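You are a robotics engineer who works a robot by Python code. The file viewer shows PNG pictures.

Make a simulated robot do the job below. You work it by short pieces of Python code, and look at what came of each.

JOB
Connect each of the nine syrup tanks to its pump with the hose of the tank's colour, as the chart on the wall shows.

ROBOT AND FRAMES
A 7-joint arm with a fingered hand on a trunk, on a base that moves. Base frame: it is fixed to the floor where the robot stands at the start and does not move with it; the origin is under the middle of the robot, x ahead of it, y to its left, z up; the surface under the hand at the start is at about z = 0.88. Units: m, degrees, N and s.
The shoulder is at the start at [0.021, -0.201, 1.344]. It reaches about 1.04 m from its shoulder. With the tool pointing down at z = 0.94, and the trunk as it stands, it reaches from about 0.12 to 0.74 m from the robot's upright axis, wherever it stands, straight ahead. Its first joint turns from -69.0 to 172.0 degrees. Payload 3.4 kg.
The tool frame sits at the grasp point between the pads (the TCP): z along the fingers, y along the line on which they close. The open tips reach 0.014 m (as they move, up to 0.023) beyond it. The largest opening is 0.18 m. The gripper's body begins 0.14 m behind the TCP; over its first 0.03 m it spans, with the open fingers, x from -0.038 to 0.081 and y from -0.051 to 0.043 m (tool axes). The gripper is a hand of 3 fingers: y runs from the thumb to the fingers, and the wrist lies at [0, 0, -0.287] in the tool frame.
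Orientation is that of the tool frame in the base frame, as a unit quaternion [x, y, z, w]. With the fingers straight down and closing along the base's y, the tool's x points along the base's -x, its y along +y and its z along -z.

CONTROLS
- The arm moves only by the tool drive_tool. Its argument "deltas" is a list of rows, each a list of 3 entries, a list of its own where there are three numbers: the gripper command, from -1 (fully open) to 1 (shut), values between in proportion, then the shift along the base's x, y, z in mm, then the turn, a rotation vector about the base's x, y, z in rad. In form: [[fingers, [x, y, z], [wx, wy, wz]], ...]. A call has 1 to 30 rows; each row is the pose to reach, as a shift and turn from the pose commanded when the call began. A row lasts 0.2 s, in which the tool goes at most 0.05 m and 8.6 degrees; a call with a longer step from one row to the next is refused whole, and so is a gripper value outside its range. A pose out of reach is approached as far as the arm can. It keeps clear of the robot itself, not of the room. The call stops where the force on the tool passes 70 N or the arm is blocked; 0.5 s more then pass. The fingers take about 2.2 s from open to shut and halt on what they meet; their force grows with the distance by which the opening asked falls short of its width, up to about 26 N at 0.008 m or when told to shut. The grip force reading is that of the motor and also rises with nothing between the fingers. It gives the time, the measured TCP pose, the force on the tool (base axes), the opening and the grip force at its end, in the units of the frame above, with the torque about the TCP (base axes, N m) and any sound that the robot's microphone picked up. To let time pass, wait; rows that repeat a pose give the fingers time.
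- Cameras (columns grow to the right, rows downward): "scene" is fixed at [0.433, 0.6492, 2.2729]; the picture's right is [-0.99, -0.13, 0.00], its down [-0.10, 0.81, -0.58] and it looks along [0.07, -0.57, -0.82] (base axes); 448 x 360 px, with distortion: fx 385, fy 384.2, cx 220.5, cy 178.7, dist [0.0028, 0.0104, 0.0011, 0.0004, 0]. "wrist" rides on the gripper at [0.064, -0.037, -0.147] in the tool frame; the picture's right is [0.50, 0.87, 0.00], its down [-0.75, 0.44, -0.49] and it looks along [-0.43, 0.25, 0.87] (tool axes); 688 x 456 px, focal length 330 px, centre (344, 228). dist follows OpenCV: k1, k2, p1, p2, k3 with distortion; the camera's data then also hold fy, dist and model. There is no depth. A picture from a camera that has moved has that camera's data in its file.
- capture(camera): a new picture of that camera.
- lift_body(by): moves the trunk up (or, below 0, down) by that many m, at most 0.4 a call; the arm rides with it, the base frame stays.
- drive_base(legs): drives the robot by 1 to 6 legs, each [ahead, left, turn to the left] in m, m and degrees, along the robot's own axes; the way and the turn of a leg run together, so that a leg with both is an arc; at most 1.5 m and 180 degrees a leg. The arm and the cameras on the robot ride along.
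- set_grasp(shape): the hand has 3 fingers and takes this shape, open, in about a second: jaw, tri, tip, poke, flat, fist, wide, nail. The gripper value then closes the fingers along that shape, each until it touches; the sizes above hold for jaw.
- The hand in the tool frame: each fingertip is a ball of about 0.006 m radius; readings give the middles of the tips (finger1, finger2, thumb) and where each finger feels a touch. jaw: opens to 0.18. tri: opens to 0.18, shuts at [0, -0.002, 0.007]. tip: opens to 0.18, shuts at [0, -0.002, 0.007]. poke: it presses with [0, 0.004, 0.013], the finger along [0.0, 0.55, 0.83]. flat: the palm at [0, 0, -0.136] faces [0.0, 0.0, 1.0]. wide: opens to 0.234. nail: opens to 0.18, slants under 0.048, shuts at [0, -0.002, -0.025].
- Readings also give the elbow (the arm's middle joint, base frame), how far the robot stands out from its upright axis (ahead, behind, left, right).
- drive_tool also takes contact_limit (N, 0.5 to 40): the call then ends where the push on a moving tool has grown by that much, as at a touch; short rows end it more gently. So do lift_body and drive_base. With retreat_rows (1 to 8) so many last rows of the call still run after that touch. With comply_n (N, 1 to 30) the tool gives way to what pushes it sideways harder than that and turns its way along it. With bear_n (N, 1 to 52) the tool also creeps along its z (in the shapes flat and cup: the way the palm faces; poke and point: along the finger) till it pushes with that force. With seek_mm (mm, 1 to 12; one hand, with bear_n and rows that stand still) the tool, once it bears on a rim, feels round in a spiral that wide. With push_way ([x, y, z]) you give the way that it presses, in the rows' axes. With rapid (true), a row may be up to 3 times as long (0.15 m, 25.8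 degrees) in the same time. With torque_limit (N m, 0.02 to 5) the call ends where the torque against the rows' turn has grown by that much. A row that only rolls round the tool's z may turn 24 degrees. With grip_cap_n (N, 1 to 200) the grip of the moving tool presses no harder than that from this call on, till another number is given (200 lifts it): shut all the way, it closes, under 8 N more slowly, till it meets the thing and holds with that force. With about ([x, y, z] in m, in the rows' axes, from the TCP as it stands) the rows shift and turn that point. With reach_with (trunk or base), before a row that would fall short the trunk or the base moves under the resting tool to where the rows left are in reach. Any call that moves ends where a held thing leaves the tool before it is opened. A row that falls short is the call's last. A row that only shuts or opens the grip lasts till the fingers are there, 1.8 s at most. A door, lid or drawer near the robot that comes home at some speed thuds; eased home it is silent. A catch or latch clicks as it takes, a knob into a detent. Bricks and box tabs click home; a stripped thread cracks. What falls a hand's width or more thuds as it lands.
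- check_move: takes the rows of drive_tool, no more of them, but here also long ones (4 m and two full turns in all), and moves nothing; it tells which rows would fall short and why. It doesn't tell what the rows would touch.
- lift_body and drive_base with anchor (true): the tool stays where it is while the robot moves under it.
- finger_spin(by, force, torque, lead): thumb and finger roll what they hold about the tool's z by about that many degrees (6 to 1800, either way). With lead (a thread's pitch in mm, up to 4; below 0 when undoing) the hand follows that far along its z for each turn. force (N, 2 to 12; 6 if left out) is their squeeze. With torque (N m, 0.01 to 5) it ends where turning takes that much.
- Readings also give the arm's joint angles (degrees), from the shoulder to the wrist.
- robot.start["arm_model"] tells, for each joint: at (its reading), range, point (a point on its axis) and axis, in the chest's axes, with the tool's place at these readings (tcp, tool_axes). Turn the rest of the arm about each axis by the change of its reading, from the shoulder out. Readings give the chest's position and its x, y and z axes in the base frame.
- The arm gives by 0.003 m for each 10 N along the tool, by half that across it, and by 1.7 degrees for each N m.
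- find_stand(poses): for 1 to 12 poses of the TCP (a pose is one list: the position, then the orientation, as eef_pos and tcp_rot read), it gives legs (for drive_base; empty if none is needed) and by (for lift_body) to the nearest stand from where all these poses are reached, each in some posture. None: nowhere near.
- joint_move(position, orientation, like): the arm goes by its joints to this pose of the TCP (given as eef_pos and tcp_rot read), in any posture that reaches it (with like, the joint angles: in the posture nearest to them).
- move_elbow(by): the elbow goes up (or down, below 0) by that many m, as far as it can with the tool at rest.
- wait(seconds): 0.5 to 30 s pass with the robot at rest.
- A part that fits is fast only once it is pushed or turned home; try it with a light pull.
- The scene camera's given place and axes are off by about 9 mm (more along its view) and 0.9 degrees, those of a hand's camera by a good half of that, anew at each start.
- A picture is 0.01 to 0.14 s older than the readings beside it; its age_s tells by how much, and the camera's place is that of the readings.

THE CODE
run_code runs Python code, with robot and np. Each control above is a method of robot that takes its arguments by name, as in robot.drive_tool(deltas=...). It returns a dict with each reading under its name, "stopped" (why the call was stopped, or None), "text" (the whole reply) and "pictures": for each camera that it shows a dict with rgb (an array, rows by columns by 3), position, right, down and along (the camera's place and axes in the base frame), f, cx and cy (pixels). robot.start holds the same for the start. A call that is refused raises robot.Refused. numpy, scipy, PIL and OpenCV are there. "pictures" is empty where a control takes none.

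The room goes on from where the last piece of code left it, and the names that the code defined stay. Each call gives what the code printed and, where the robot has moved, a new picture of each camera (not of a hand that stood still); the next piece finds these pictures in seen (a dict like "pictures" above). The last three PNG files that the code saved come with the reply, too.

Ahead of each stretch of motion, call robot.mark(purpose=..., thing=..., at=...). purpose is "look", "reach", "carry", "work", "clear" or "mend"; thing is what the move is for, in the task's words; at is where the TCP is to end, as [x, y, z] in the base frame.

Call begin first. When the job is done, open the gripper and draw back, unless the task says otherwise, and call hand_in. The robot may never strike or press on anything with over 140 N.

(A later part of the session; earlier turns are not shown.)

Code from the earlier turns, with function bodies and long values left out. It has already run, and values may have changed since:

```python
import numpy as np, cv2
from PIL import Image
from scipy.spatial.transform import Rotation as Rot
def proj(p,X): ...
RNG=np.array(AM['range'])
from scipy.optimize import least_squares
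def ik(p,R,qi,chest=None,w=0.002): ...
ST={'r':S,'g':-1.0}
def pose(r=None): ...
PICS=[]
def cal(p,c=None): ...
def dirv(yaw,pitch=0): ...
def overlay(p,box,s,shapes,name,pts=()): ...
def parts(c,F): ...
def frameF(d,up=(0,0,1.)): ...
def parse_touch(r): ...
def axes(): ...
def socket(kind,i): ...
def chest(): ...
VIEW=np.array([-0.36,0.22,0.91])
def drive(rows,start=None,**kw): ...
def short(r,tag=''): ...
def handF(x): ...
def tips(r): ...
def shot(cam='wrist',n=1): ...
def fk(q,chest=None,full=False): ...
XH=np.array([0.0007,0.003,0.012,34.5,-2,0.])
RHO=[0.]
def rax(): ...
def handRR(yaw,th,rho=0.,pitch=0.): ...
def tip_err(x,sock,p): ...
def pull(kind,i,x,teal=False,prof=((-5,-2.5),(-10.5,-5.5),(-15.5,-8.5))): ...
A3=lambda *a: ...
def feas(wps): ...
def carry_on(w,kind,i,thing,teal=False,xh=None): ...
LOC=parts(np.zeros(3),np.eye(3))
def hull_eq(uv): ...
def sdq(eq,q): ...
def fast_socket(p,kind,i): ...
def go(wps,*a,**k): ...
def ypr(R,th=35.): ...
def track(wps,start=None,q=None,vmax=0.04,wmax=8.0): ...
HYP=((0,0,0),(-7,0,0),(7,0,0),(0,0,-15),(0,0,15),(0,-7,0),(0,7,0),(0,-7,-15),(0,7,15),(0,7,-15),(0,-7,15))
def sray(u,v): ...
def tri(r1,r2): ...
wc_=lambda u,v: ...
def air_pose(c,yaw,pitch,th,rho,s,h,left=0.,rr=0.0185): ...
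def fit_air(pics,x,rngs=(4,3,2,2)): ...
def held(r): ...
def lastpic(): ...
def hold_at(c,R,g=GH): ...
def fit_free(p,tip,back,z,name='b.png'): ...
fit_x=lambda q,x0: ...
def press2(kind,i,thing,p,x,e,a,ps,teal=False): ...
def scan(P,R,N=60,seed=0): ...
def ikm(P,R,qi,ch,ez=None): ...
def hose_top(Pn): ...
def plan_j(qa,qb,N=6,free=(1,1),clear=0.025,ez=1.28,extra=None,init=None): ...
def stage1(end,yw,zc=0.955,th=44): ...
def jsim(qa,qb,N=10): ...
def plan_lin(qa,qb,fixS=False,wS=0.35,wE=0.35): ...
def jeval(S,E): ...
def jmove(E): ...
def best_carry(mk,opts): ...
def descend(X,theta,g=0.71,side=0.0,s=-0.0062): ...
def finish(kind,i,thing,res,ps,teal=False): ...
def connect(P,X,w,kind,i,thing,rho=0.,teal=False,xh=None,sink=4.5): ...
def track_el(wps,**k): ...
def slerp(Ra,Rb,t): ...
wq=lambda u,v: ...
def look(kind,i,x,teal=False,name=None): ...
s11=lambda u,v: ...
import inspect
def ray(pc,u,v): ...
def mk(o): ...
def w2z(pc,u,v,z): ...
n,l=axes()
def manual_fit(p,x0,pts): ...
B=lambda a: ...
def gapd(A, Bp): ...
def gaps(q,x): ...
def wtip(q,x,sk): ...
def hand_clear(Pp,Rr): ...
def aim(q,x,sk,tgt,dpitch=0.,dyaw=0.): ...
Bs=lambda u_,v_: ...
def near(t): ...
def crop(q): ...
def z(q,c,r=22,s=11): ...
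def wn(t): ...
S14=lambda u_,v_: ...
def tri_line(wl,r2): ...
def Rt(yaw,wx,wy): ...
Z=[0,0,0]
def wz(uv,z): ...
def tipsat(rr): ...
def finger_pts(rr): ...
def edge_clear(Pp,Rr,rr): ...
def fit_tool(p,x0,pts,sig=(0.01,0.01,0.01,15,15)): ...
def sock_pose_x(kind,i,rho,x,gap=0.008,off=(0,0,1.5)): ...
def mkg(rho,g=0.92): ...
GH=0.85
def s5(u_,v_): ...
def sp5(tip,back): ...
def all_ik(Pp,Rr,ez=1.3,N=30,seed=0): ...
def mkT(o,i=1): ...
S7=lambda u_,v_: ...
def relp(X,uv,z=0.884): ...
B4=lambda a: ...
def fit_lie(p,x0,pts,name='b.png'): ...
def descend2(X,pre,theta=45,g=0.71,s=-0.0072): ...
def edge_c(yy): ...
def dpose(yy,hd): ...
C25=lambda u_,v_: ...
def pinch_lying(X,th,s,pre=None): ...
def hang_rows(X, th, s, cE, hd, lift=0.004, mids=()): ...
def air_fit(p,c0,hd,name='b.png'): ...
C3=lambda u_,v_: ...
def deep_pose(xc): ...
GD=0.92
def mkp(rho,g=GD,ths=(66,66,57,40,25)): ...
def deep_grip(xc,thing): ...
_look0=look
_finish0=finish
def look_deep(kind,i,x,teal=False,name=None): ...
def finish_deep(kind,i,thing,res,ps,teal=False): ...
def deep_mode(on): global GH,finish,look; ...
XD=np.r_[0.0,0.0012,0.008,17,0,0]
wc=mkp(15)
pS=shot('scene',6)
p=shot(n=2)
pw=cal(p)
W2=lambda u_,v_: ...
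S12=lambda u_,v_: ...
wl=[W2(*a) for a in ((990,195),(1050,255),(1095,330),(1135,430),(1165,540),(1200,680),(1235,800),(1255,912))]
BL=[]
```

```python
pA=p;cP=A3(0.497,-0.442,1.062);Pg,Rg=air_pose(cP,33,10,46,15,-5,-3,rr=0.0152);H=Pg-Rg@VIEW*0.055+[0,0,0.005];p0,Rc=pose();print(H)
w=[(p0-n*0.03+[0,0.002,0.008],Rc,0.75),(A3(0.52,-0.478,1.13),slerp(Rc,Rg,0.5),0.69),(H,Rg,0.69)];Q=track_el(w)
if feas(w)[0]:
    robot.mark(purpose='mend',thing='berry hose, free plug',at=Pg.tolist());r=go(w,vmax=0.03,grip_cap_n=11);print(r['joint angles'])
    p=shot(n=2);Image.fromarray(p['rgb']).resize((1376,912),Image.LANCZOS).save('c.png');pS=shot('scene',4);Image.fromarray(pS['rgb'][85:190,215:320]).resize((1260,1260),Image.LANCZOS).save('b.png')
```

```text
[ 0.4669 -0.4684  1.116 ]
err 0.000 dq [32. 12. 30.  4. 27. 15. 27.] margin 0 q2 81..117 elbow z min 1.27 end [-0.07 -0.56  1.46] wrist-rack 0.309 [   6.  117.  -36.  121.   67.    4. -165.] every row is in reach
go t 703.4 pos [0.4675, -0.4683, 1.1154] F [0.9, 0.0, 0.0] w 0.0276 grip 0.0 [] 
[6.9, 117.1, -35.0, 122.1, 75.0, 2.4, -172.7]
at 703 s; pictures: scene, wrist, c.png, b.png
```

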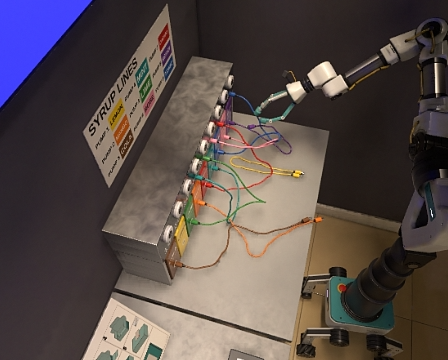

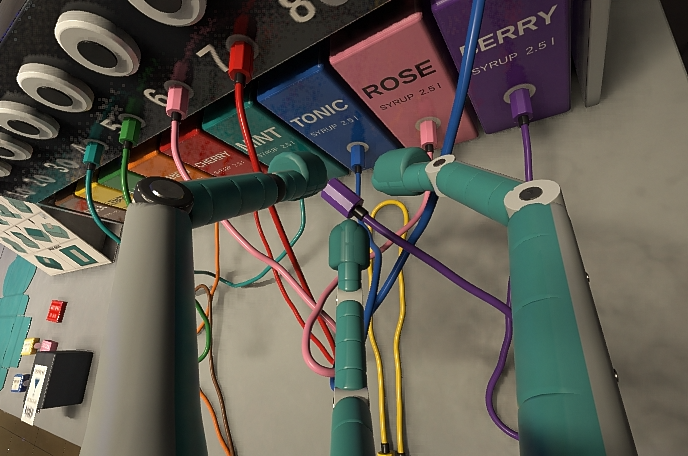

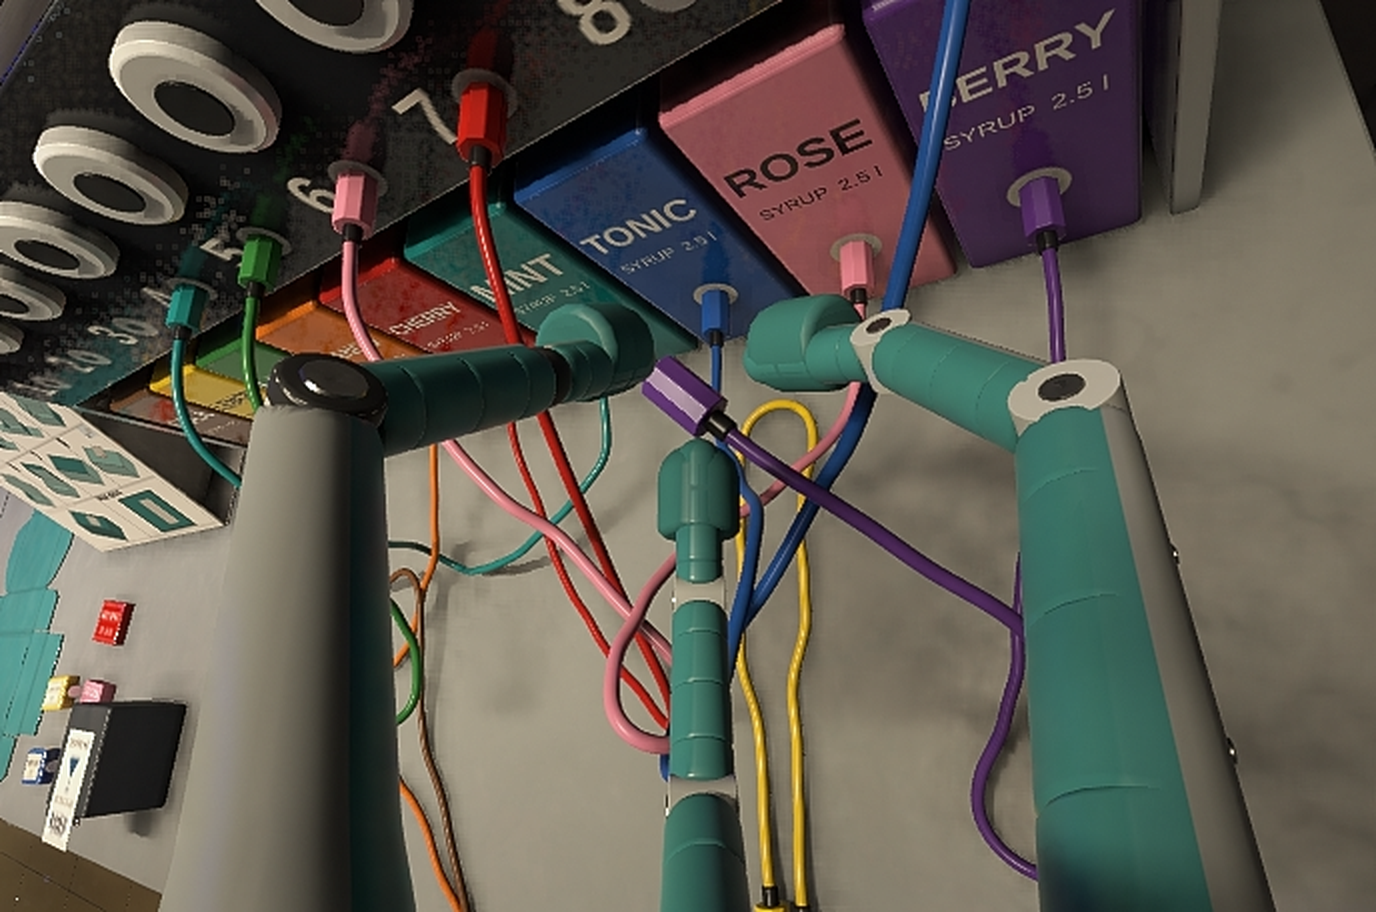

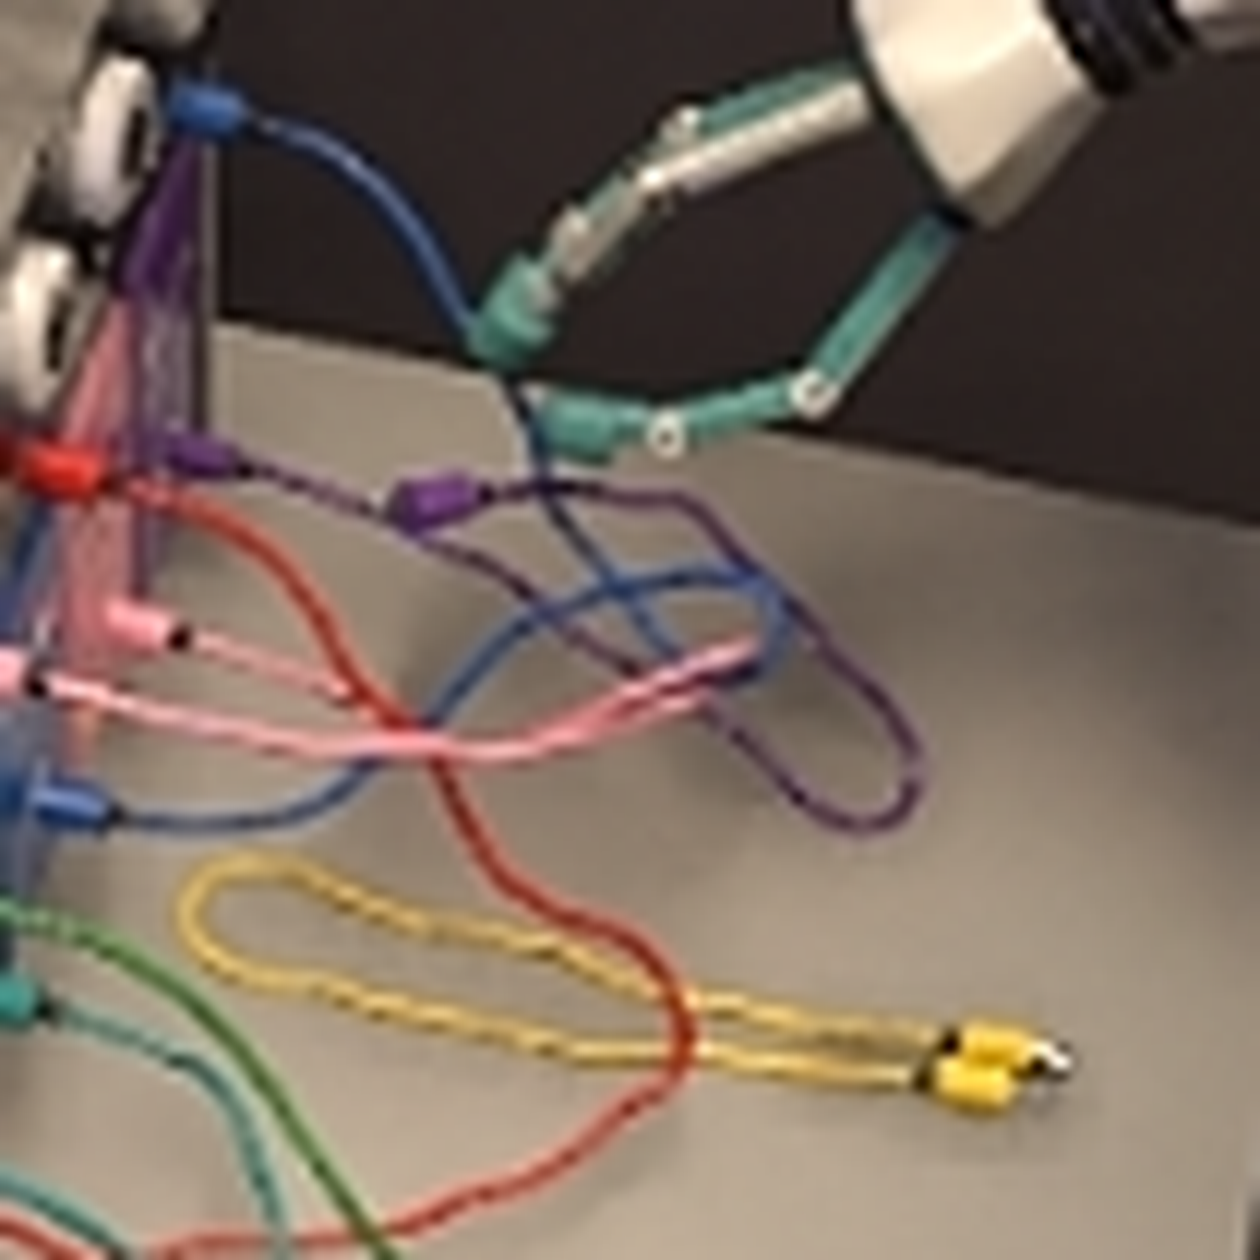

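```python
pw=cal(p);pwA=cal(pA);Wn=lambda u_,v_:ray(pw,u_/2-.25,v_/2-.25);Wo=lambda u_,v_:ray(pwA,u_/2-.25,v_/2-.25)
print('front face',tri(Wn(657,377),Wo(825,905)))
c0=tri(Wn(683,395),S12(432,503));print(c0)
out=[]
for yw in (30,42):
    for pt in (0,18):
        x_,rms,cnt=fit_air([p],np.r_[c0[0],yw,pt,6],rngs=(6,4,3,2,2));out.append((rms,x_));print(x_.round(4),round(rms,2),cnt)
xc=min(out,key=lambda a:a[0])[1]
u_=proj(pw,xc[:3])[0].round().astype(int);overlay(p,(u_[0]-60,u_[1]-60,u_[0]+85,u_[1]+85),6,list(parts(xc[:3],frameF(dirv(xc[3],xc[4]))).values()),'a.png')
uA=proj(pwA,xc[:3])[0].round().astype(int);overlay(pA,(360,400,500,456),7,list(parts(xc[:3],frameF(dirv(xc[3],xc[4]))).values()),'c.png')
wl=[Wn(*a) for a in ((955,0),(932,130),(905,250),(890,320),(860,410),(835,465),(805,515),(775,580),(745,630))]
print('blue by wrist pair')
for uv in ((1095,330),(1135,430),(1165,540),(1200,680),(1235,800),(1255,905)):
    a_,er=tri_line(wl,Wo(*uv));print(a_.round(3),round(er,4))
print('blue by scene');BL=[]
for uv in ((410,235),(450,300),(490,360),(535,430),(548,490),(590,560),(640,630)):
    a_,er=tri_line(wl,S12(*uv));BL.append(a_);print(a_.round(3),round(er,4))
wl=[Wn(*a) for a in ((730,435),(815,492),(880,535),(950,582),(1015,625))]
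for uv in ((490,490),(545,485),(620,492),(680,503)):
    a_,er=tri_line(wl,S12(*uv));print('purple',a_.round(3),round(er,4))
```

```text
front face (array([ 0.5093, -0.4286,  1.072 ]), np.float64(0.0028639252162943442))
(array([ 0.5011, -0.4358,  1.0673]), np.float64(0.005073216483891018))
[  0.4996  -0.4373   1.0735  41.1433 -20.4808   6.8881] 0.91 [96]
[ 0.5021 -0.4346  1.0671 34.2774 41.819  -4.0844] 0.39 [107]
[  0.4994  -0.4375   1.0738  41.1472 -20.2999   6.182 ] 0.86 [95]
[ 0.5016 -0.4346  1.0656 36.9226 24.6568 16.9198] 0.38 [107]
blue by wrist pair
[ 0.537 -0.547  1.11 ] 0.0005
[ 0.524 -0.538  1.101] 0.0001
[ 0.512 -0.527  1.089] 0.0006
[ 0.499 -0.514  1.074] 0.0005
[ 0.486 -0.504  1.068] 0.0001
[ 0.476 -0.494  1.06 ] 0.0001
blue by scene
[ 0.526 -0.537  1.098] 0.0
[ 0.509 -0.523  1.083] 0.0001
[ 0.493 -0.509  1.069] 0.0003
[ 0.474 -0.489  1.055] 0.0001
[ 0.466 -0.474  1.04 ] 0.0004
[ 0.448 -0.452  1.03 ] 0.0003
[ 0.428 -0.43   1.021] 0.0003
purple [ 0.482 -0.45   1.062] 0.0042
purple [ 0.468 -0.463  1.055] 0.0003
purple [ 0.441 -0.488  1.029] 0.0001
purple [ 0.418 -0.508  1.004] 0.0001
at 703 s; pictures: a.png, c.png
```

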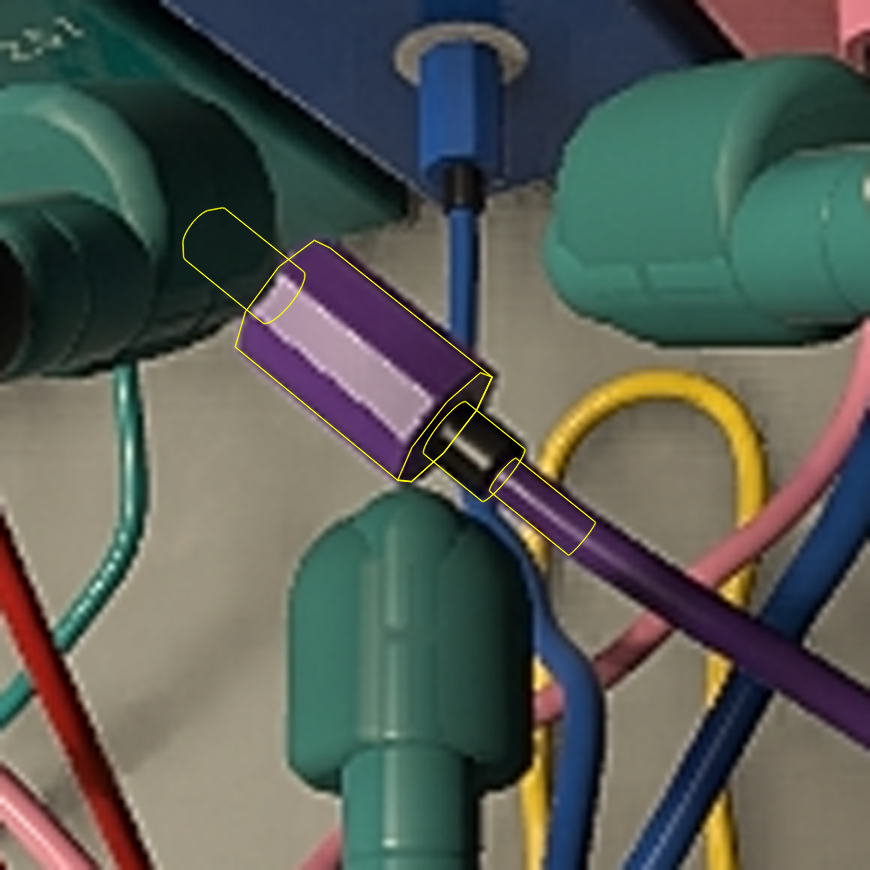

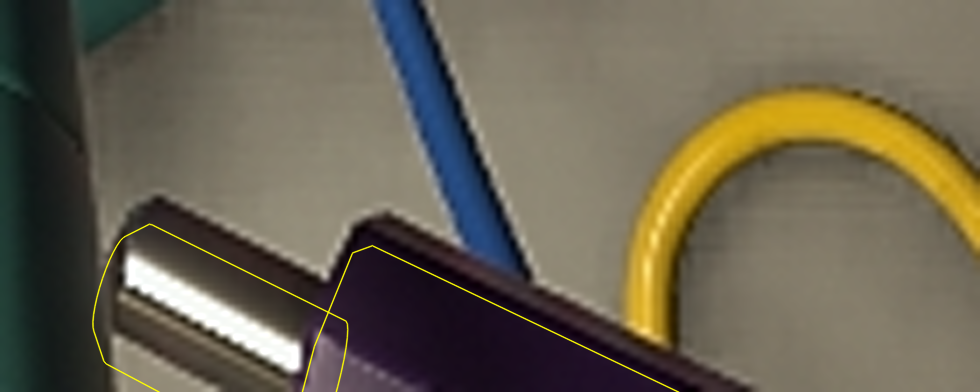

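```python
xc=np.r_[0.501,-0.4358,1.0676,37.5,22.,15.]
Bl=np.array([[0.537,-0.547,1.11],[0.524,-0.538,1.10],[0.51,-0.525,1.086],[0.497,-0.512,1.073],[0.485,-0.502,1.066],[0.475,-0.49,1.056],[0.464,-0.47,1.045],[0.448,-0.452,1.032],[0.428,-0.43,1.023],[0.405,-0.41,1.025],[0.385,-0.405,1.04],[0.378,-0.415,1.045],[0.39,-0.43,1.045],[0.42,-0.44,1.035],[0.45,-0.435,1.02]])
Bd=np.vstack([Bl[k]*(1-t)+Bl[k+1]*t for k in range(len(Bl)-1) for t in np.linspace(0,1,8)])
FP=finger_pts(0.0195)[::3]
ch=chest();q0=np.array(ST['r']['joint angles'])
for th in (36,42,48):
    for rho in (10,25,40):
        for dy in (0,-12):
            Pp,Rr=air_pose(xc[:3],xc[3]+dy,xc[4],th,rho,-5.8,-7,rr=0.0152);Q_=Pp+FP@Rr.T;D_=np.linalg.norm(Q_[:,None]-Bd,axis=2).min(0)-0.0025
            q,e=ik(Pp,Rr,q0,ch);q2,m2,el=ikm(Pp,Rr,np.array([80,85,-100,120,-30,-20,-80.]),ch)
            print(th,rho,dy,'clear P9 leg %.0f hook %.0f'%(D_[:64].min()*1000,D_[64:].min()*1000),q.round(0),'e %.3f'%e,'|',q2.round(0),round(m2))
```

```text
36 10 0 clear P9 leg 0 hook 1 [  -7.   97.  -31.  107.   54.   28. -164.] e 0.000 | [  81.   92. -114.  104.   37.   24. -152.] 20
36 10 -12 clear P9 leg -0 hook 7 [ 123.   99. -147.  115.   57.    5. -172.] e 0.072 | [  38.   94.  -59.  102. -144.  -13.   40.] 20
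36 25 0 clear P9 leg -1 hook -1 [ 119.   97. -147.  111.   43.   13. -172.] e 0.078 | [  58.   93.  -79.  100. -152.  -18.   32.] 12
36 25 -12 clear P9 leg 2 hook 0 [ 124.  101. -147.  117.   45.   -0. -172.] e 0.228 | [  73.   93. -102.  104.  -93.  -18.  -27.] 40
36 40 0 clear P9 leg 0 hook 0 [ 122.   99. -147.  113.   31.    6. -172.] e 0.244 | [  72.   92. -101.  100. -111.  -23.  -22.] 44
36 40 -12 clear P9 leg 6 hook 0 [  3.  91. -41. 108. -69. -35. -64.] e 0.000 | [  71.   91. -109.  108.  -69.  -34.  -65.] 36
42 10 0 clear P9 leg -1 hook 1 [ -12.  103.  -26.  110.   60.   24. -166.] e 0.000 | [  85.   93. -114.  104.   19.   19. -134.] 33
42 10 -12 clear P9 leg -1 hook 11 [ 123.   99. -147.  115.   28.   -2. -143.] e 0.042 | [ 136.  103. -158.  116.   26.   -4. -144.] -11
42 25 0 clear P9 leg 1 hook -0 [ 123.   99. -147.  115.   42.    3. -172.] e 0.049 | [ 139.  104. -161.  114.   29.    0. -164.] -14
42 25 -12 clear P9 leg 6 hook 2 [ 20.  95. -52. 107. -71. -17. -45.] e 0.000 | [  79.   94. -108.  108.  -68.  -14.  -53.] 36
42 40 0 clear P9 leg -2 hook -1 [-23. 105. -19. 103. -84. -34. -37.] e 0.000 | [  73.   93. -101.  103.  -96.  -17.  -37.] 41
42 40 -12 clear P9 leg 9 hook -1 [  6.  92. -43. 113. -52. -35. -80.] e 0.000 | [  72.   91. -109.  113.  -51.  -34.  -82.] 31
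48 10 0 clear P9 leg -1 hook 8 [ -14.  109.  -24.  112.   65.   20. -166.] e 0.000 | [  81.   93. -107.  101.   -7.   18. -107.] 40
48 10 -12 clear P9 leg 1 hook 16 [  97.   96. -122.  115.   12.   -5. -123.] e 0.000 | [  92.   95. -118.  108.  -21.    2.  -89.] 29
48 25 0 clear P9 leg 6 hook -2 [ 122.   98. -147.  112.    4.   -2. -133.] e 0.009 | [ 125.   99. -150.  112.    3.   -2. -133.] -3
48 25 -12 clear P9 leg 10 hook 7 [ 32.  95. -63. 113. -37. -18. -80.] e 0.000 | [  74.   94. -104.  115.  -30.  -18.  -90.] 29
48 40 0 clear P9 leg -1 hook -1 [ 18.  95. -51. 108. -68. -19. -62.] e 0.000 | [  77.   94. -107.  108.  -65.  -15.  -69.] 36
48 40 -12 clear P9 leg 13 hook 1 [  5.  91. -41. 119. -34. -38. -97.] e 0.000 | [  72.   90. -108.  119.  -34.  -38.  -98.] 25
at 703 s; pictures: none, as the robot has not moved
```

```python
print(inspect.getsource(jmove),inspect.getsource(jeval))
def ppose(s_,h_,th=43,rho=27,dy=-12): return air_pose(xc[:3],xc[3]+dy,xc[4],th,rho,s_,h_,rr=0.0152)
Pg,Rg=ppose(-5.8,-7);qg,m,el=ikm(Pg,Rg,np.array([76,92,-105,112,-40,-22,-78.]),ch,ez=1.27);print(qg.round(0),m,el)
Ph,Rh=ppose(-10,42,th=46,dy=-18);qh,m,el=ikm(Ph,Rh,qg,ch,ez=1.29);print(Ph,qh.round(0),m,el)
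for t in np.linspace(0,1,9):
    q=q0+(qh-q0)*t;p_,R_,J,_=fk(q,ch,True);Q_=p_+FP@R_.T
    print(p_.round(3),ypr(R_).round(0),'blue %.3f'%np.linalg.norm(Q_[:,None]-Bd,axis=2).min(),'plug %.3f'%np.linalg.norm(Q_-xc[:3],axis=1).min(),'elbow',J[3].round(2),'wall %.3f'%(J[3]@l+0.696))
```

```text
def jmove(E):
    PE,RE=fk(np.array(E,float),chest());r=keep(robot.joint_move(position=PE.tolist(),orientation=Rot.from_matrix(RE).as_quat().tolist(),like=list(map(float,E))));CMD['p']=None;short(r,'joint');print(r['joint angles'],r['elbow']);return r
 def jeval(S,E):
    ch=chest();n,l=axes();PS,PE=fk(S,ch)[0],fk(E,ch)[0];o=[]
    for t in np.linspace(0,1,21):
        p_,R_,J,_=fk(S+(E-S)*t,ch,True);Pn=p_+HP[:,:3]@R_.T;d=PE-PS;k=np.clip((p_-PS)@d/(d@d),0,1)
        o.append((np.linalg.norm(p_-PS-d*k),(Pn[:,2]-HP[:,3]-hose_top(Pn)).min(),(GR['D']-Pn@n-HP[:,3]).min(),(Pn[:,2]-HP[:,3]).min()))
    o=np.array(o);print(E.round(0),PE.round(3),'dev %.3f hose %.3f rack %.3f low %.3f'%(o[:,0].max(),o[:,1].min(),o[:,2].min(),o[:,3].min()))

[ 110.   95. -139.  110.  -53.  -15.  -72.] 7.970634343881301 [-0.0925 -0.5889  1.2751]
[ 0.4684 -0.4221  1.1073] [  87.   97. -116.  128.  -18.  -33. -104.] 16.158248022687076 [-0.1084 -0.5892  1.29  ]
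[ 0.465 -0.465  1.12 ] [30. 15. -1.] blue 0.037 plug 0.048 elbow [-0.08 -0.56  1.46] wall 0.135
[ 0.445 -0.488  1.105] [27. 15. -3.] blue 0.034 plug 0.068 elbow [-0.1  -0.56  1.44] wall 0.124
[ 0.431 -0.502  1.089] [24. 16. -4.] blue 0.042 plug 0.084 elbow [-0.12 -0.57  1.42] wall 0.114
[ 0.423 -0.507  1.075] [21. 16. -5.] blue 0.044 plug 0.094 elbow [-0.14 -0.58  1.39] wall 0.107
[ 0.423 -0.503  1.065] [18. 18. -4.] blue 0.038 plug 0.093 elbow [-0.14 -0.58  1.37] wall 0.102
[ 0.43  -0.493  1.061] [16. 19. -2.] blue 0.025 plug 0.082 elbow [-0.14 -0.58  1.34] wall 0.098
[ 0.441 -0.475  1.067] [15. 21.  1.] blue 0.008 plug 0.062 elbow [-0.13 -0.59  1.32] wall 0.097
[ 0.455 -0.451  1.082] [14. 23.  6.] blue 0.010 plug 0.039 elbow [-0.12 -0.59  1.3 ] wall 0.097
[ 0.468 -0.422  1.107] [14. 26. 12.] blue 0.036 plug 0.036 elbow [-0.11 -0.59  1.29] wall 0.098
at 703 s; pictures: none, as the robot has not moved
```

```python
p0,Rc=pose();Ph,Rh=ppose(-7,22);res=[]
P1,R1=sock_pose_x('pump',8,25,np.r_[XD[:3],25,0,0],gap=0.007,off=(0,0,0.5))
for yw in (10,18,26,34):
    for tha in (20,28,36,44,52):
        via=(A3(0.478,-0.452,1.113),handRR(yw,tha,18),0.69);w=[via,(Ph,Rh,0.69),(Pg,Rg,0.69)]
        Q,e_,dq=track(w,vmax=0.012,wmax=3.0);mg=np.minimum(Q-RNG[:,0],RNG[:,1]-Q)[-4:].min();res.append((e_,dq.max(),yw,tha));print(yw,tha,'err %.3f'%e_,dq.round(0),Q[-1].round(0),'m %.0f'%mg,len(Q))
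```

```text
10 20 err 0.000 [18.  6. 15.  3. 15.  5. 12.] [ 103.   95. -132.  110.  -54.  -16.  -70.] m 15 15
10 28 err 0.000 [15.  6. 12.  3. 15.  7. 12.] [  71.   94. -102.  110.  -58.  -17.  -64.] m 29 16
10 36 err 0.000 [12.  5.  8.  3. 14.  8. 12.] [ 57.  94. -89. 110. -59. -18. -62.] m 29 19
10 44 err 0.000 [ 9.  5.  5.  3. 15.  8. 13.] [ 49.  94. -81. 109. -59. -18. -61.] m 29 22
10 52 err 0.000 [ 6.  7.  5.  3. 14. 10. 13.] [ 45.  94. -76. 109. -60. -18. -60.] m 30 27
18 20 err 0.000 [19.  7. 19.  3. 14.  5. 12.] [ 118.   96. -147.  111.  -51.  -15.  -75.] m 0 14
18 28 err 0.000 [17.  6. 14.  2. 16.  6. 12.] [  89.   94. -119.  110.  -56.  -16.  -67.] m 28 13
18 36 err 0.000 [12.  6.  8.  3. 15.  8. 13.] [ 66.  94. -97. 110. -58. -17. -63.] m 29 15
18 44 err 0.000 [ 7.  5.  7.  3. 15.  9. 13.] [ 55.  94. -87. 110. -59. -18. -62.] m 29 19
18 52 err 0.000 [ 7.  4.  7.  3. 14.  8. 12.] [ 48.  94. -79. 109. -60. -18. -61.] m 30 24
26 20 err 0.000 [24.  6. 23.  3. 25.  5. 25.] [ 118.   96. -147.  111.  -51.  -15.  -75.] m 0 14
26 28 err 0.000 [20.  7. 21.  3. 18.  5. 14.] [ 118.   96. -147.  111.  -51.  -15.  -75.] m 0 12
26 36 err 0.000 [11.  6. 12.  2. 16.  8. 14.] [  81.   94. -111.  110.  -57.  -17.  -65.] m 29 13
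26 44 err 0.000 [ 7.  4.  9.  2. 15.  9. 13.] [ 64.  94. -95. 110. -58. -17. -63.] m 29 17
26 52 err 0.000 [ 6.  4.  8.  3. 14.  7. 13.] [ 55.  94. -87. 110. -59. -18. -62.] m 29 22
34 20 err 0.000 [45.  4. 39.  4. 36. 10. 36.] [ 118.   96. -147.  111.  -51.  -15.  -75.] m 0 17
34 28 err 0.000 [35.  8. 33.  3. 20. 10. 17.] [ 118.   96. -147.  111.  -51.  -15.  -75.] m 0 15
34 36 err 0.000 [18.  7. 18.  2. 18.  7. 14.] [ 106.   95. -136.  110.  -54.  -16.  -71.] m 11 14
34 44 err 0.000 [10.  7. 12.  2. 15.  6. 14.] [  78.   94. -108.  110.  -57.  -17.  -65.] m 29 17
34 52 err 0.000 [ 8. 10. 10.  2. 15.  7. 14.] [ 64.  94. -95. 110. -58. -17. -63.] m 29 21
at 703 s; pictures: none, as the robot has not moved
```

```python
via=(A3(0.478,-0.452,1.113),handRR(20,38,18),0.69);w=[via,(Ph,Rh,0.69)]
Q,e_,dq=track(w+[(Pg,Rg,0.69),(Pg+[0.005,-0.002,0.02],Rg,GD),(A3(0.53,-0.46,1.12),handRR(8,26,25),GD),(P1,R1,GD)],vmax=0.012,wmax=3.0);print(e_,dq.round(0),Q[-1].round(0),np.minimum(Q-RNG[:,0],RNG[:,1]-Q)[3:].min())
robot.mark(purpose='mend',thing='berry hose, free plug',at=Pg.tolist())
r=go(w,vmax=0.012,wmax=3.0);print(r['joint angles'])
pB=p;p=shot(n=2);xd,rms,cnt=fit_air([pB,p],xc,rngs=(5,4,3,2));print(xd.round(4),rms,cnt)
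u_=proj(cal(p),xd[:3])[0].round().astype(int);overlay(p,(u_[0]-80,u_[1]-70,u_[0]+130,u_[1]+120),5,list(parts(xd[:3],frameF(dirv(xd[3],xd[4]))).values()),'a.png')
```

```text
1.4150048803554346e-05 [10.  6.  8.  4. 18.  8. 17.] [  65.   77.  -82.  115.    6.  -56. -117.] 17.396519815324936
go t 707.0 pos [0.4772, -0.4304, 1.0908] F [0.1, 0.0, -0.3] w 0.0276 grip 0.1 [] 
[72.0, 97.4, -102.1, 116.6, -47.5, -18.2, -75.6]
[ 0.4986 -0.4379  1.0726 33.9836 42.577  12.4199] 0.5243373694034553 [109, 12]
at 707 s; pictures: scene, wrist, a.png
```

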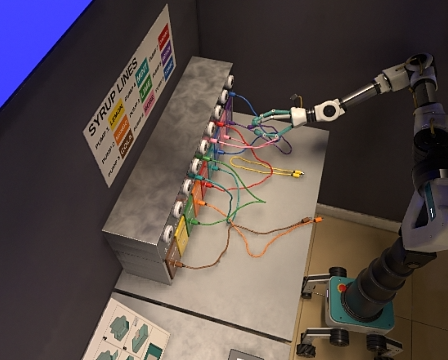

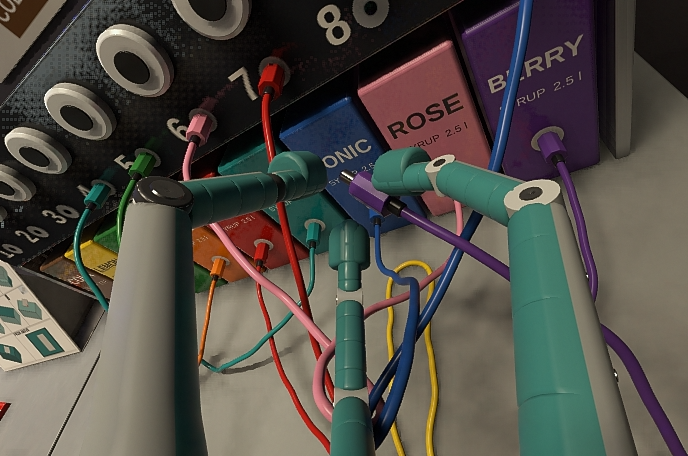

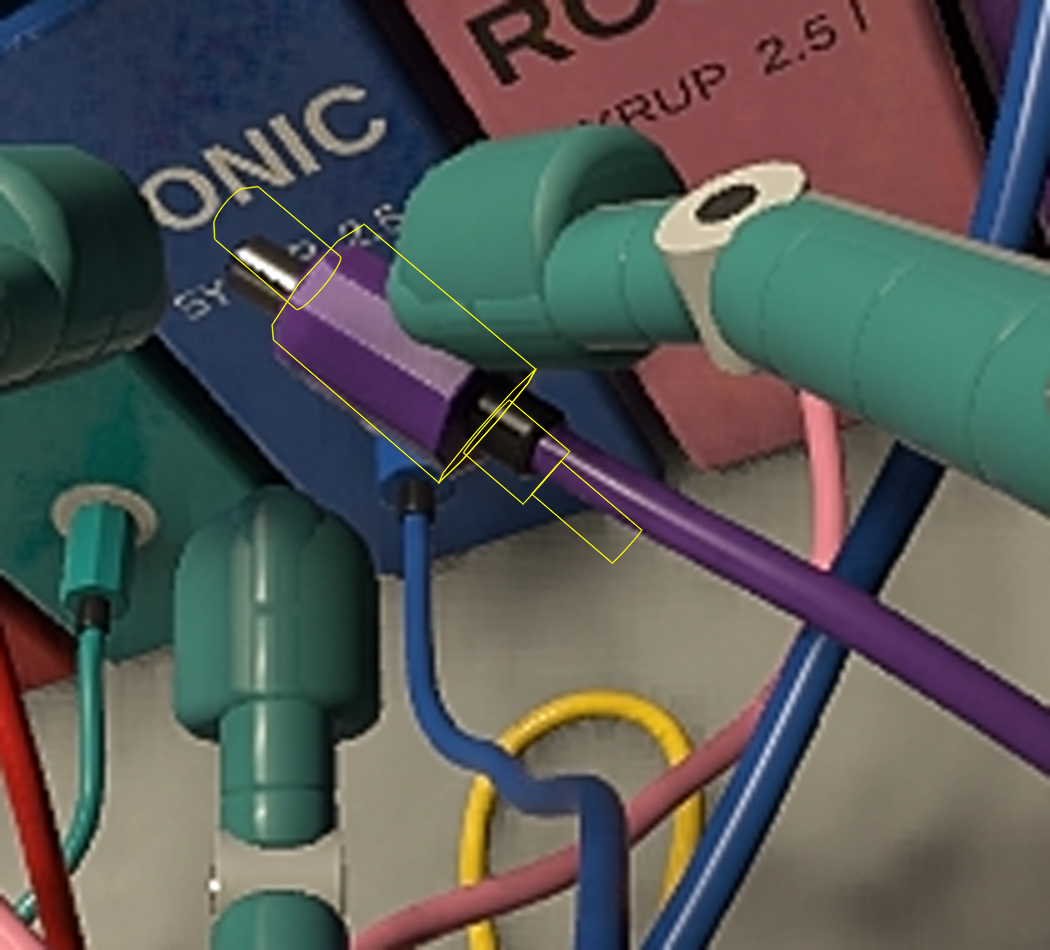

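```python
def pix(o,s): return lambda a:[(o[0]+(u_+.5)/s-.5,o[1]+(v_+.5)/s-.5) for u_,v_ in a]
Bn=pix(u_-[80,70],5);uB=proj(cal(pB),np.array([0.5016,-0.4346,1.0656]))[0].round().astype(int);Bo=pix(uB-[60,60],6)
def fit_views(views,x0):
    def f(x):
        F=frameF(dirv(x[3],x[4]))@Rot.from_euler('x',x[5],degrees=True).as_matrix();res=[]
        for q,pts in views:
            pc=cal(q)
            for k,uvs in pts.items(): res+=list(sdq(hull_eq(proj(pc,x[:3]+LOC[k]@F.T)),np.array(uvs,float)))
        return np.r_[res,(x[5]-x0[5])/30]
    s=least_squares(f,x0,x_scale=[1e-3]*3+[2]*3,loss='soft_l1');print(s.x.round(4),s.fun.round(1));return s.x
vn={'body':Bn([(345,250),(372,254),(277,325),(280,375),(360,425),(445,476),(310,275)]),'pin':Bn([(255,236),(310,272),(230,283),(275,312),(236,255)]),'col':Bn([(530,392),(565,415),(525,470),(478,442)]),'hose':Bn([(600,450),(580,500)])}
vo={'body':Bo([(322,240),(400,300),(490,375),(238,348),(320,415),(402,482),(268,285)]),'col':Bo([(495,422),(524,448),(482,500),(450,475)]),'hose':Bo([(570,500),(545,535)])}
pwA_={'pin':pix((360,400),7)([(160,198),(250,240),(320,278),(122,240)]),'body':pix((360,400),7)([(385,213),(550,290),(750,385),(345,245)])}
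xd=fit_views([(p,vn),(pB,vo)],xc);xe=fit_views([(p,vn),(pB,vo),(pA,pwA_)],xc)
u2=proj(cal(p),xd[:3])[0].round().astype(int);overlay(p,(u2[0]-80,u2[1]-70,u2[0]+130,u2[1]+120),5,list(parts(xd[:3],frameF(dirv(xd[3],xd[4]))).values()),'a.png')
```

```text
[ 0.4981 -0.4382  1.0714 37.7305 21.1547 11.9664] [ 0.1  0.2  1.1  1.3  1.   0.4  0.1  0.2 -1.5 -0.4 -1.2 -0.6  0.3 -0.
 -0.9 -0.5  0.3  1.1 -0.2 -0.1 -0.2 -0.1 -0.4 -0.4 -1.2  0.1 -0.3 -0.2
 -0.1 -0.2 -0.1 -0.1]
[ 0.5005 -0.4375  1.0696 36.0644 18.6096 20.8264] [-0.2  0.6  0.9  2.2  1.7  1.  -0.3  1.  -2.   1.  -0.5  0.8  0.6  0.3
 -1.1 -0.7  0.8  0.7 -1.7 -1.9 -0.3  1.4  0.9  0.9 -2.4 -0.7 -0.   0.9
  0.7 -0.4  0.2  0.3  0.4  0.3 -0.7  0.9  1.7  2.5  0.8  0.2]
at 707 s; pictures: a.png
```

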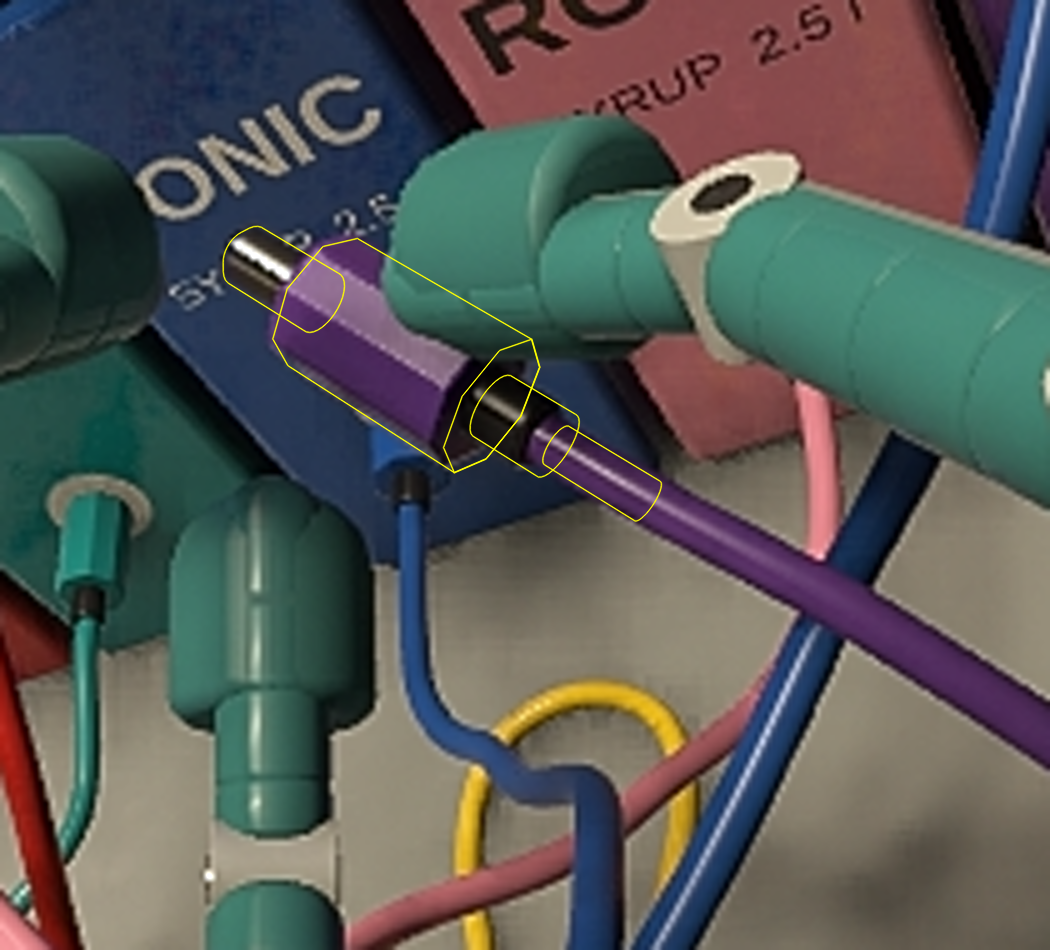

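```python
xc=np.r_[0.4997,-0.4369,1.069,37.,21.,15.];Pg,Rg=ppose(-6.2,-7.2,th=42,dy=-10)
r=go([(*ppose(-7,8,th=42.5,dy=-11),0.68),(Pg,Rg,0.68)],vmax=0.006,wmax=3.0,tag='down');print(r['joint angles']);tips(r)
p=shot(n=1);u2=proj(cal(p),xc[:3])[0].round().astype(int);overlay(p,(u2[0]-80,u2[1]-70,u2[0]+130,u2[1]+120),5,list(parts(xc[:3],frameF(dirv(xc[3],xc[4]))).values()),'a.png')
```

```text
down t 708.5 pos [0.4926, -0.4401, 1.0689] F [-0.1, 0.5, -0.3] w 0.0276 grip 0.0 [] 
[76.1, 94.8, -105.3, 108.9, -64.9, -13.8, -57.9]
   tips [[18.9, 10.0, 7.2], [-17.0, 9.2, 7.0], [-0.3, -20.2, 7.0]] D 29.8
at 709 s; pictures: scene, wrist, a.png
```

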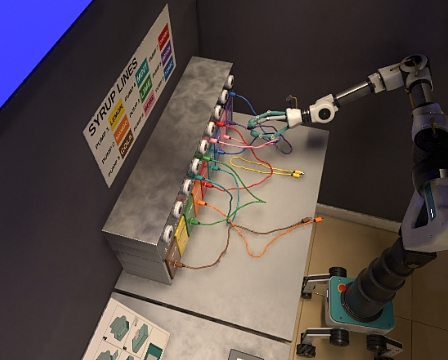

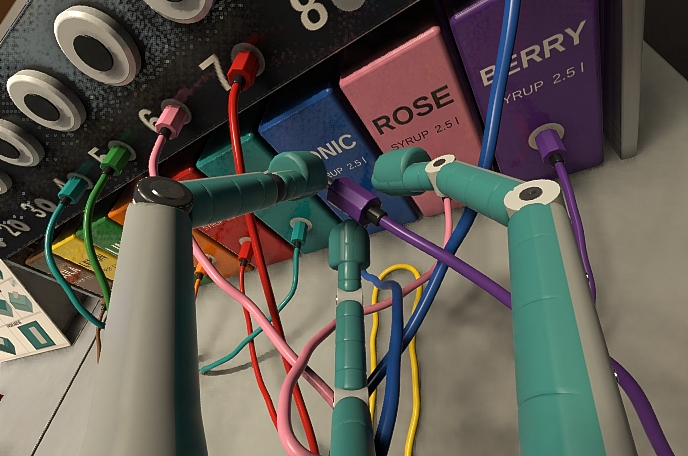

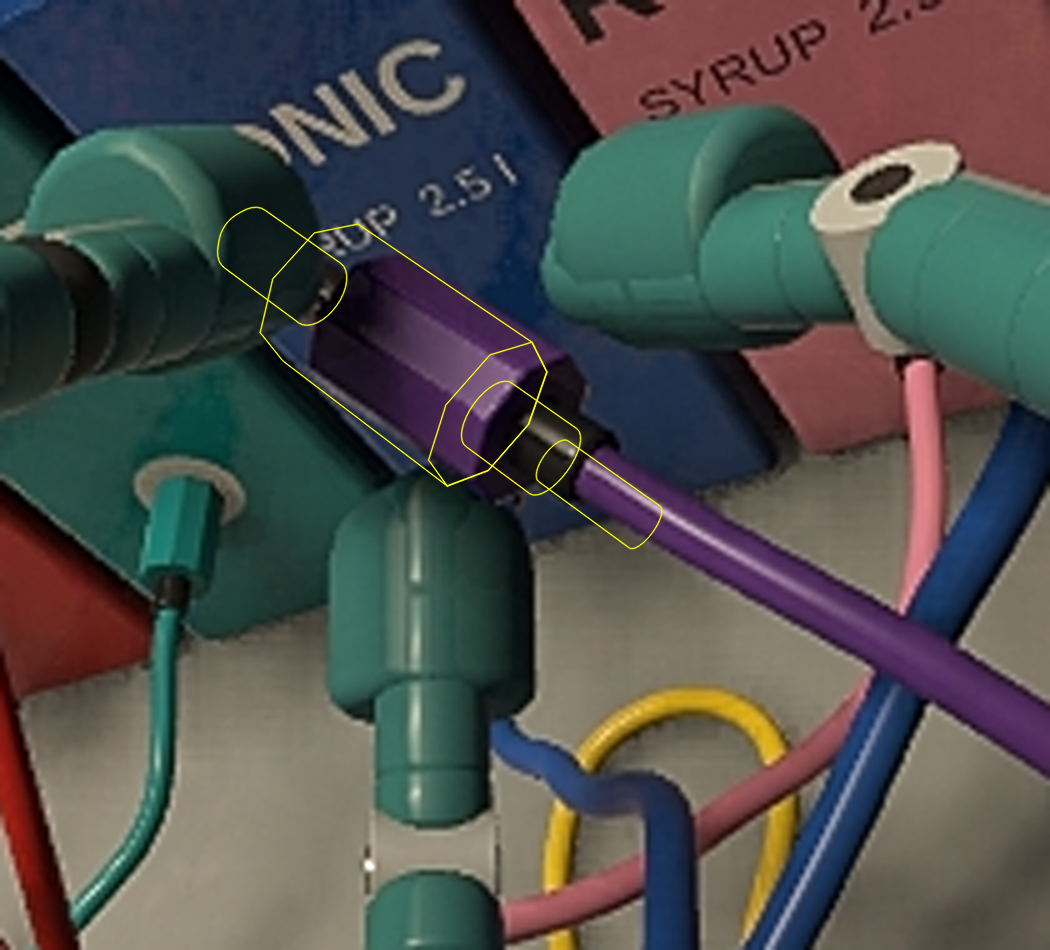

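```python
Bn=pix(u2-[80,70],5)
vn={'body':Bn([(400,256),(480,305),(565,355),(312,350),(315,380),(400,442),(587,385),(500,502),(365,258)]),'col':Bn([(580,418),(614,440),(570,496),(525,468)]),'hose':Bn([(650,470),(625,525)])}
xd=fit_views([(p,vn)],np.r_[xc[:3]-[0.003,0.002,0.004],xc[3:]])
def relplug(p,xd):
    F=frameF(dirv(xd[3],xd[4]));c=p['R'].T@(xd[:3]-p['pos']);d=p['R'].T@F[:,0]
    x=np.r_[c,np.degrees(np.arctan2(-d[1],d[2])),np.degrees(np.arcsin(-d[0])),0];F0=handF(x)
    print('in tool',(c*1000).round(1),x[3:5].round(1),'tips',((p['tips']-c)@F0*1000).round(1).tolist());return x
x=relplug(p,xd)
x2=fit_wide(p,x,False,hyp=HYP,span=5,sy=6);print((p['xraw'][:3]*1000).round(1),p['xraw'][3:].round(1),p['fit'])
overlay(p,(u2[0]-80,u2[1]-70,u2[0]+130,u2[1]+120),5,list(parts(xd[:3],frameF(dirv(xd[3],xd[4]))).values()),'a.png')
```

```text
[ 0.5016 -0.4383  1.0615 41.2336 26.268  13.9394] [ 0.  -0.3  0.1 -0.6 -0.1  0.5 -0.   0.1  0.5 -0.4 -0.5 -0.6 -0.4  1.2
  1.1 -0. ]
in tool [-1.8  4.3 11.3] [53.2  8.7] tips [[-10.1, -19.4, -0.1], [-4.1, 16.0, 0.6], [16.6, -4.0, 18.2]]
[-1.3  3.9 11.3] [43.7 10.6  8. ] (226, 0.46)
at 709 s; pictures: a.png
```

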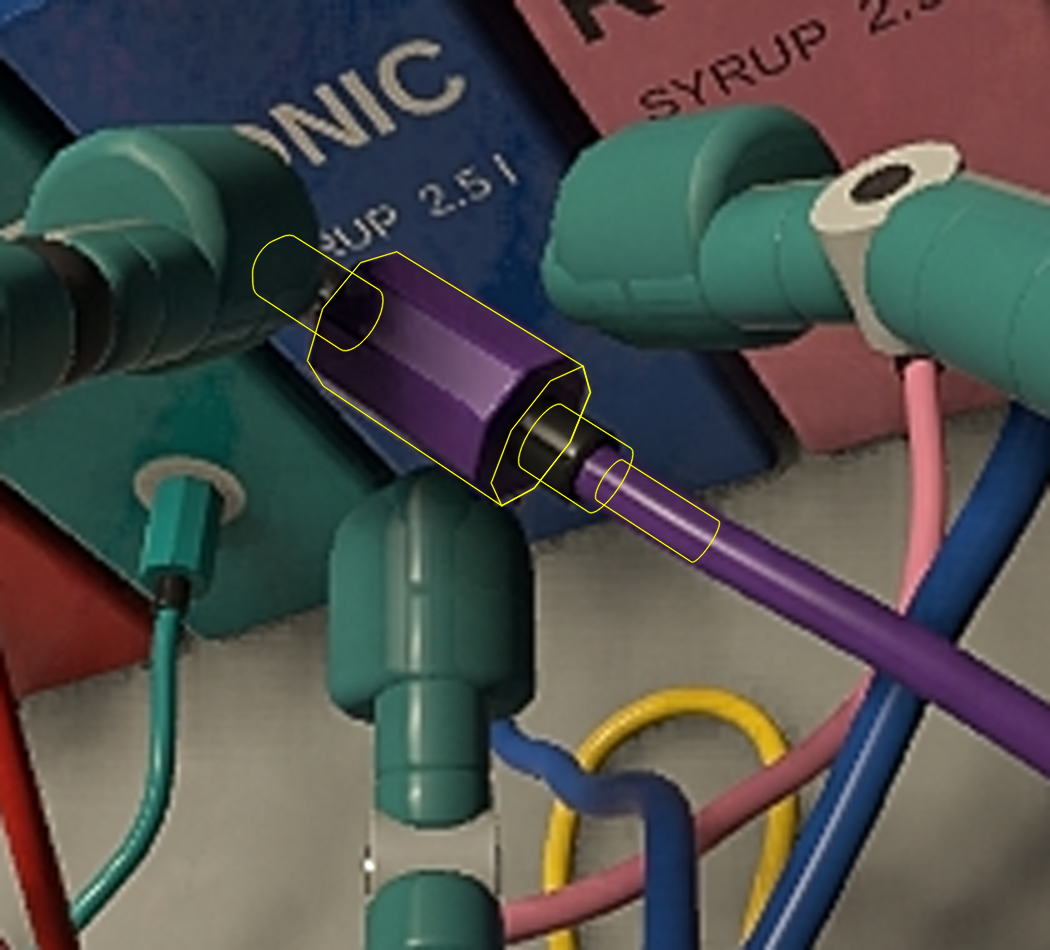

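```python
pS=shot('scene',6);S0=[q for q in PICS if q.get('cam')=='scene'][-2]
a_=cv2.resize(S0['rgb'][105:160,235:300],None,fx=11,fy=11,interpolation=cv2.INTER_CUBIC);b_=cv2.resize(pS['rgb'][105:160,235:300],None,fx=11,fy=11,interpolation=cv2.INTER_CUBIC)
Image.fromarray(np.hstack([a_,b_])).save('b.png')
im=cv2.resize(p['rgb'],None,fx=2,fy=2,interpolation=cv2.INTER_CUBIC)
for Q_ in Bl: u3=proj(cal(p),Q_)[0]*2+0.5;cv2.circle(im,tuple(int(a) for a in u3),4,(255,255,0),-1)
for Q_ in ([0.468,-0.463,1.055],[0.441,-0.488,1.029],[0.418,-0.508,1.004]): u3=proj(cal(p),np.array(Q_))[0]*2+0.5;cv2.circle(im,tuple(int(a) for a in u3),4,(255,0,0),-1)
Image.fromarray(im).save('c.png')
```

```text
at 709 s; pictures: b.png, c.png
```

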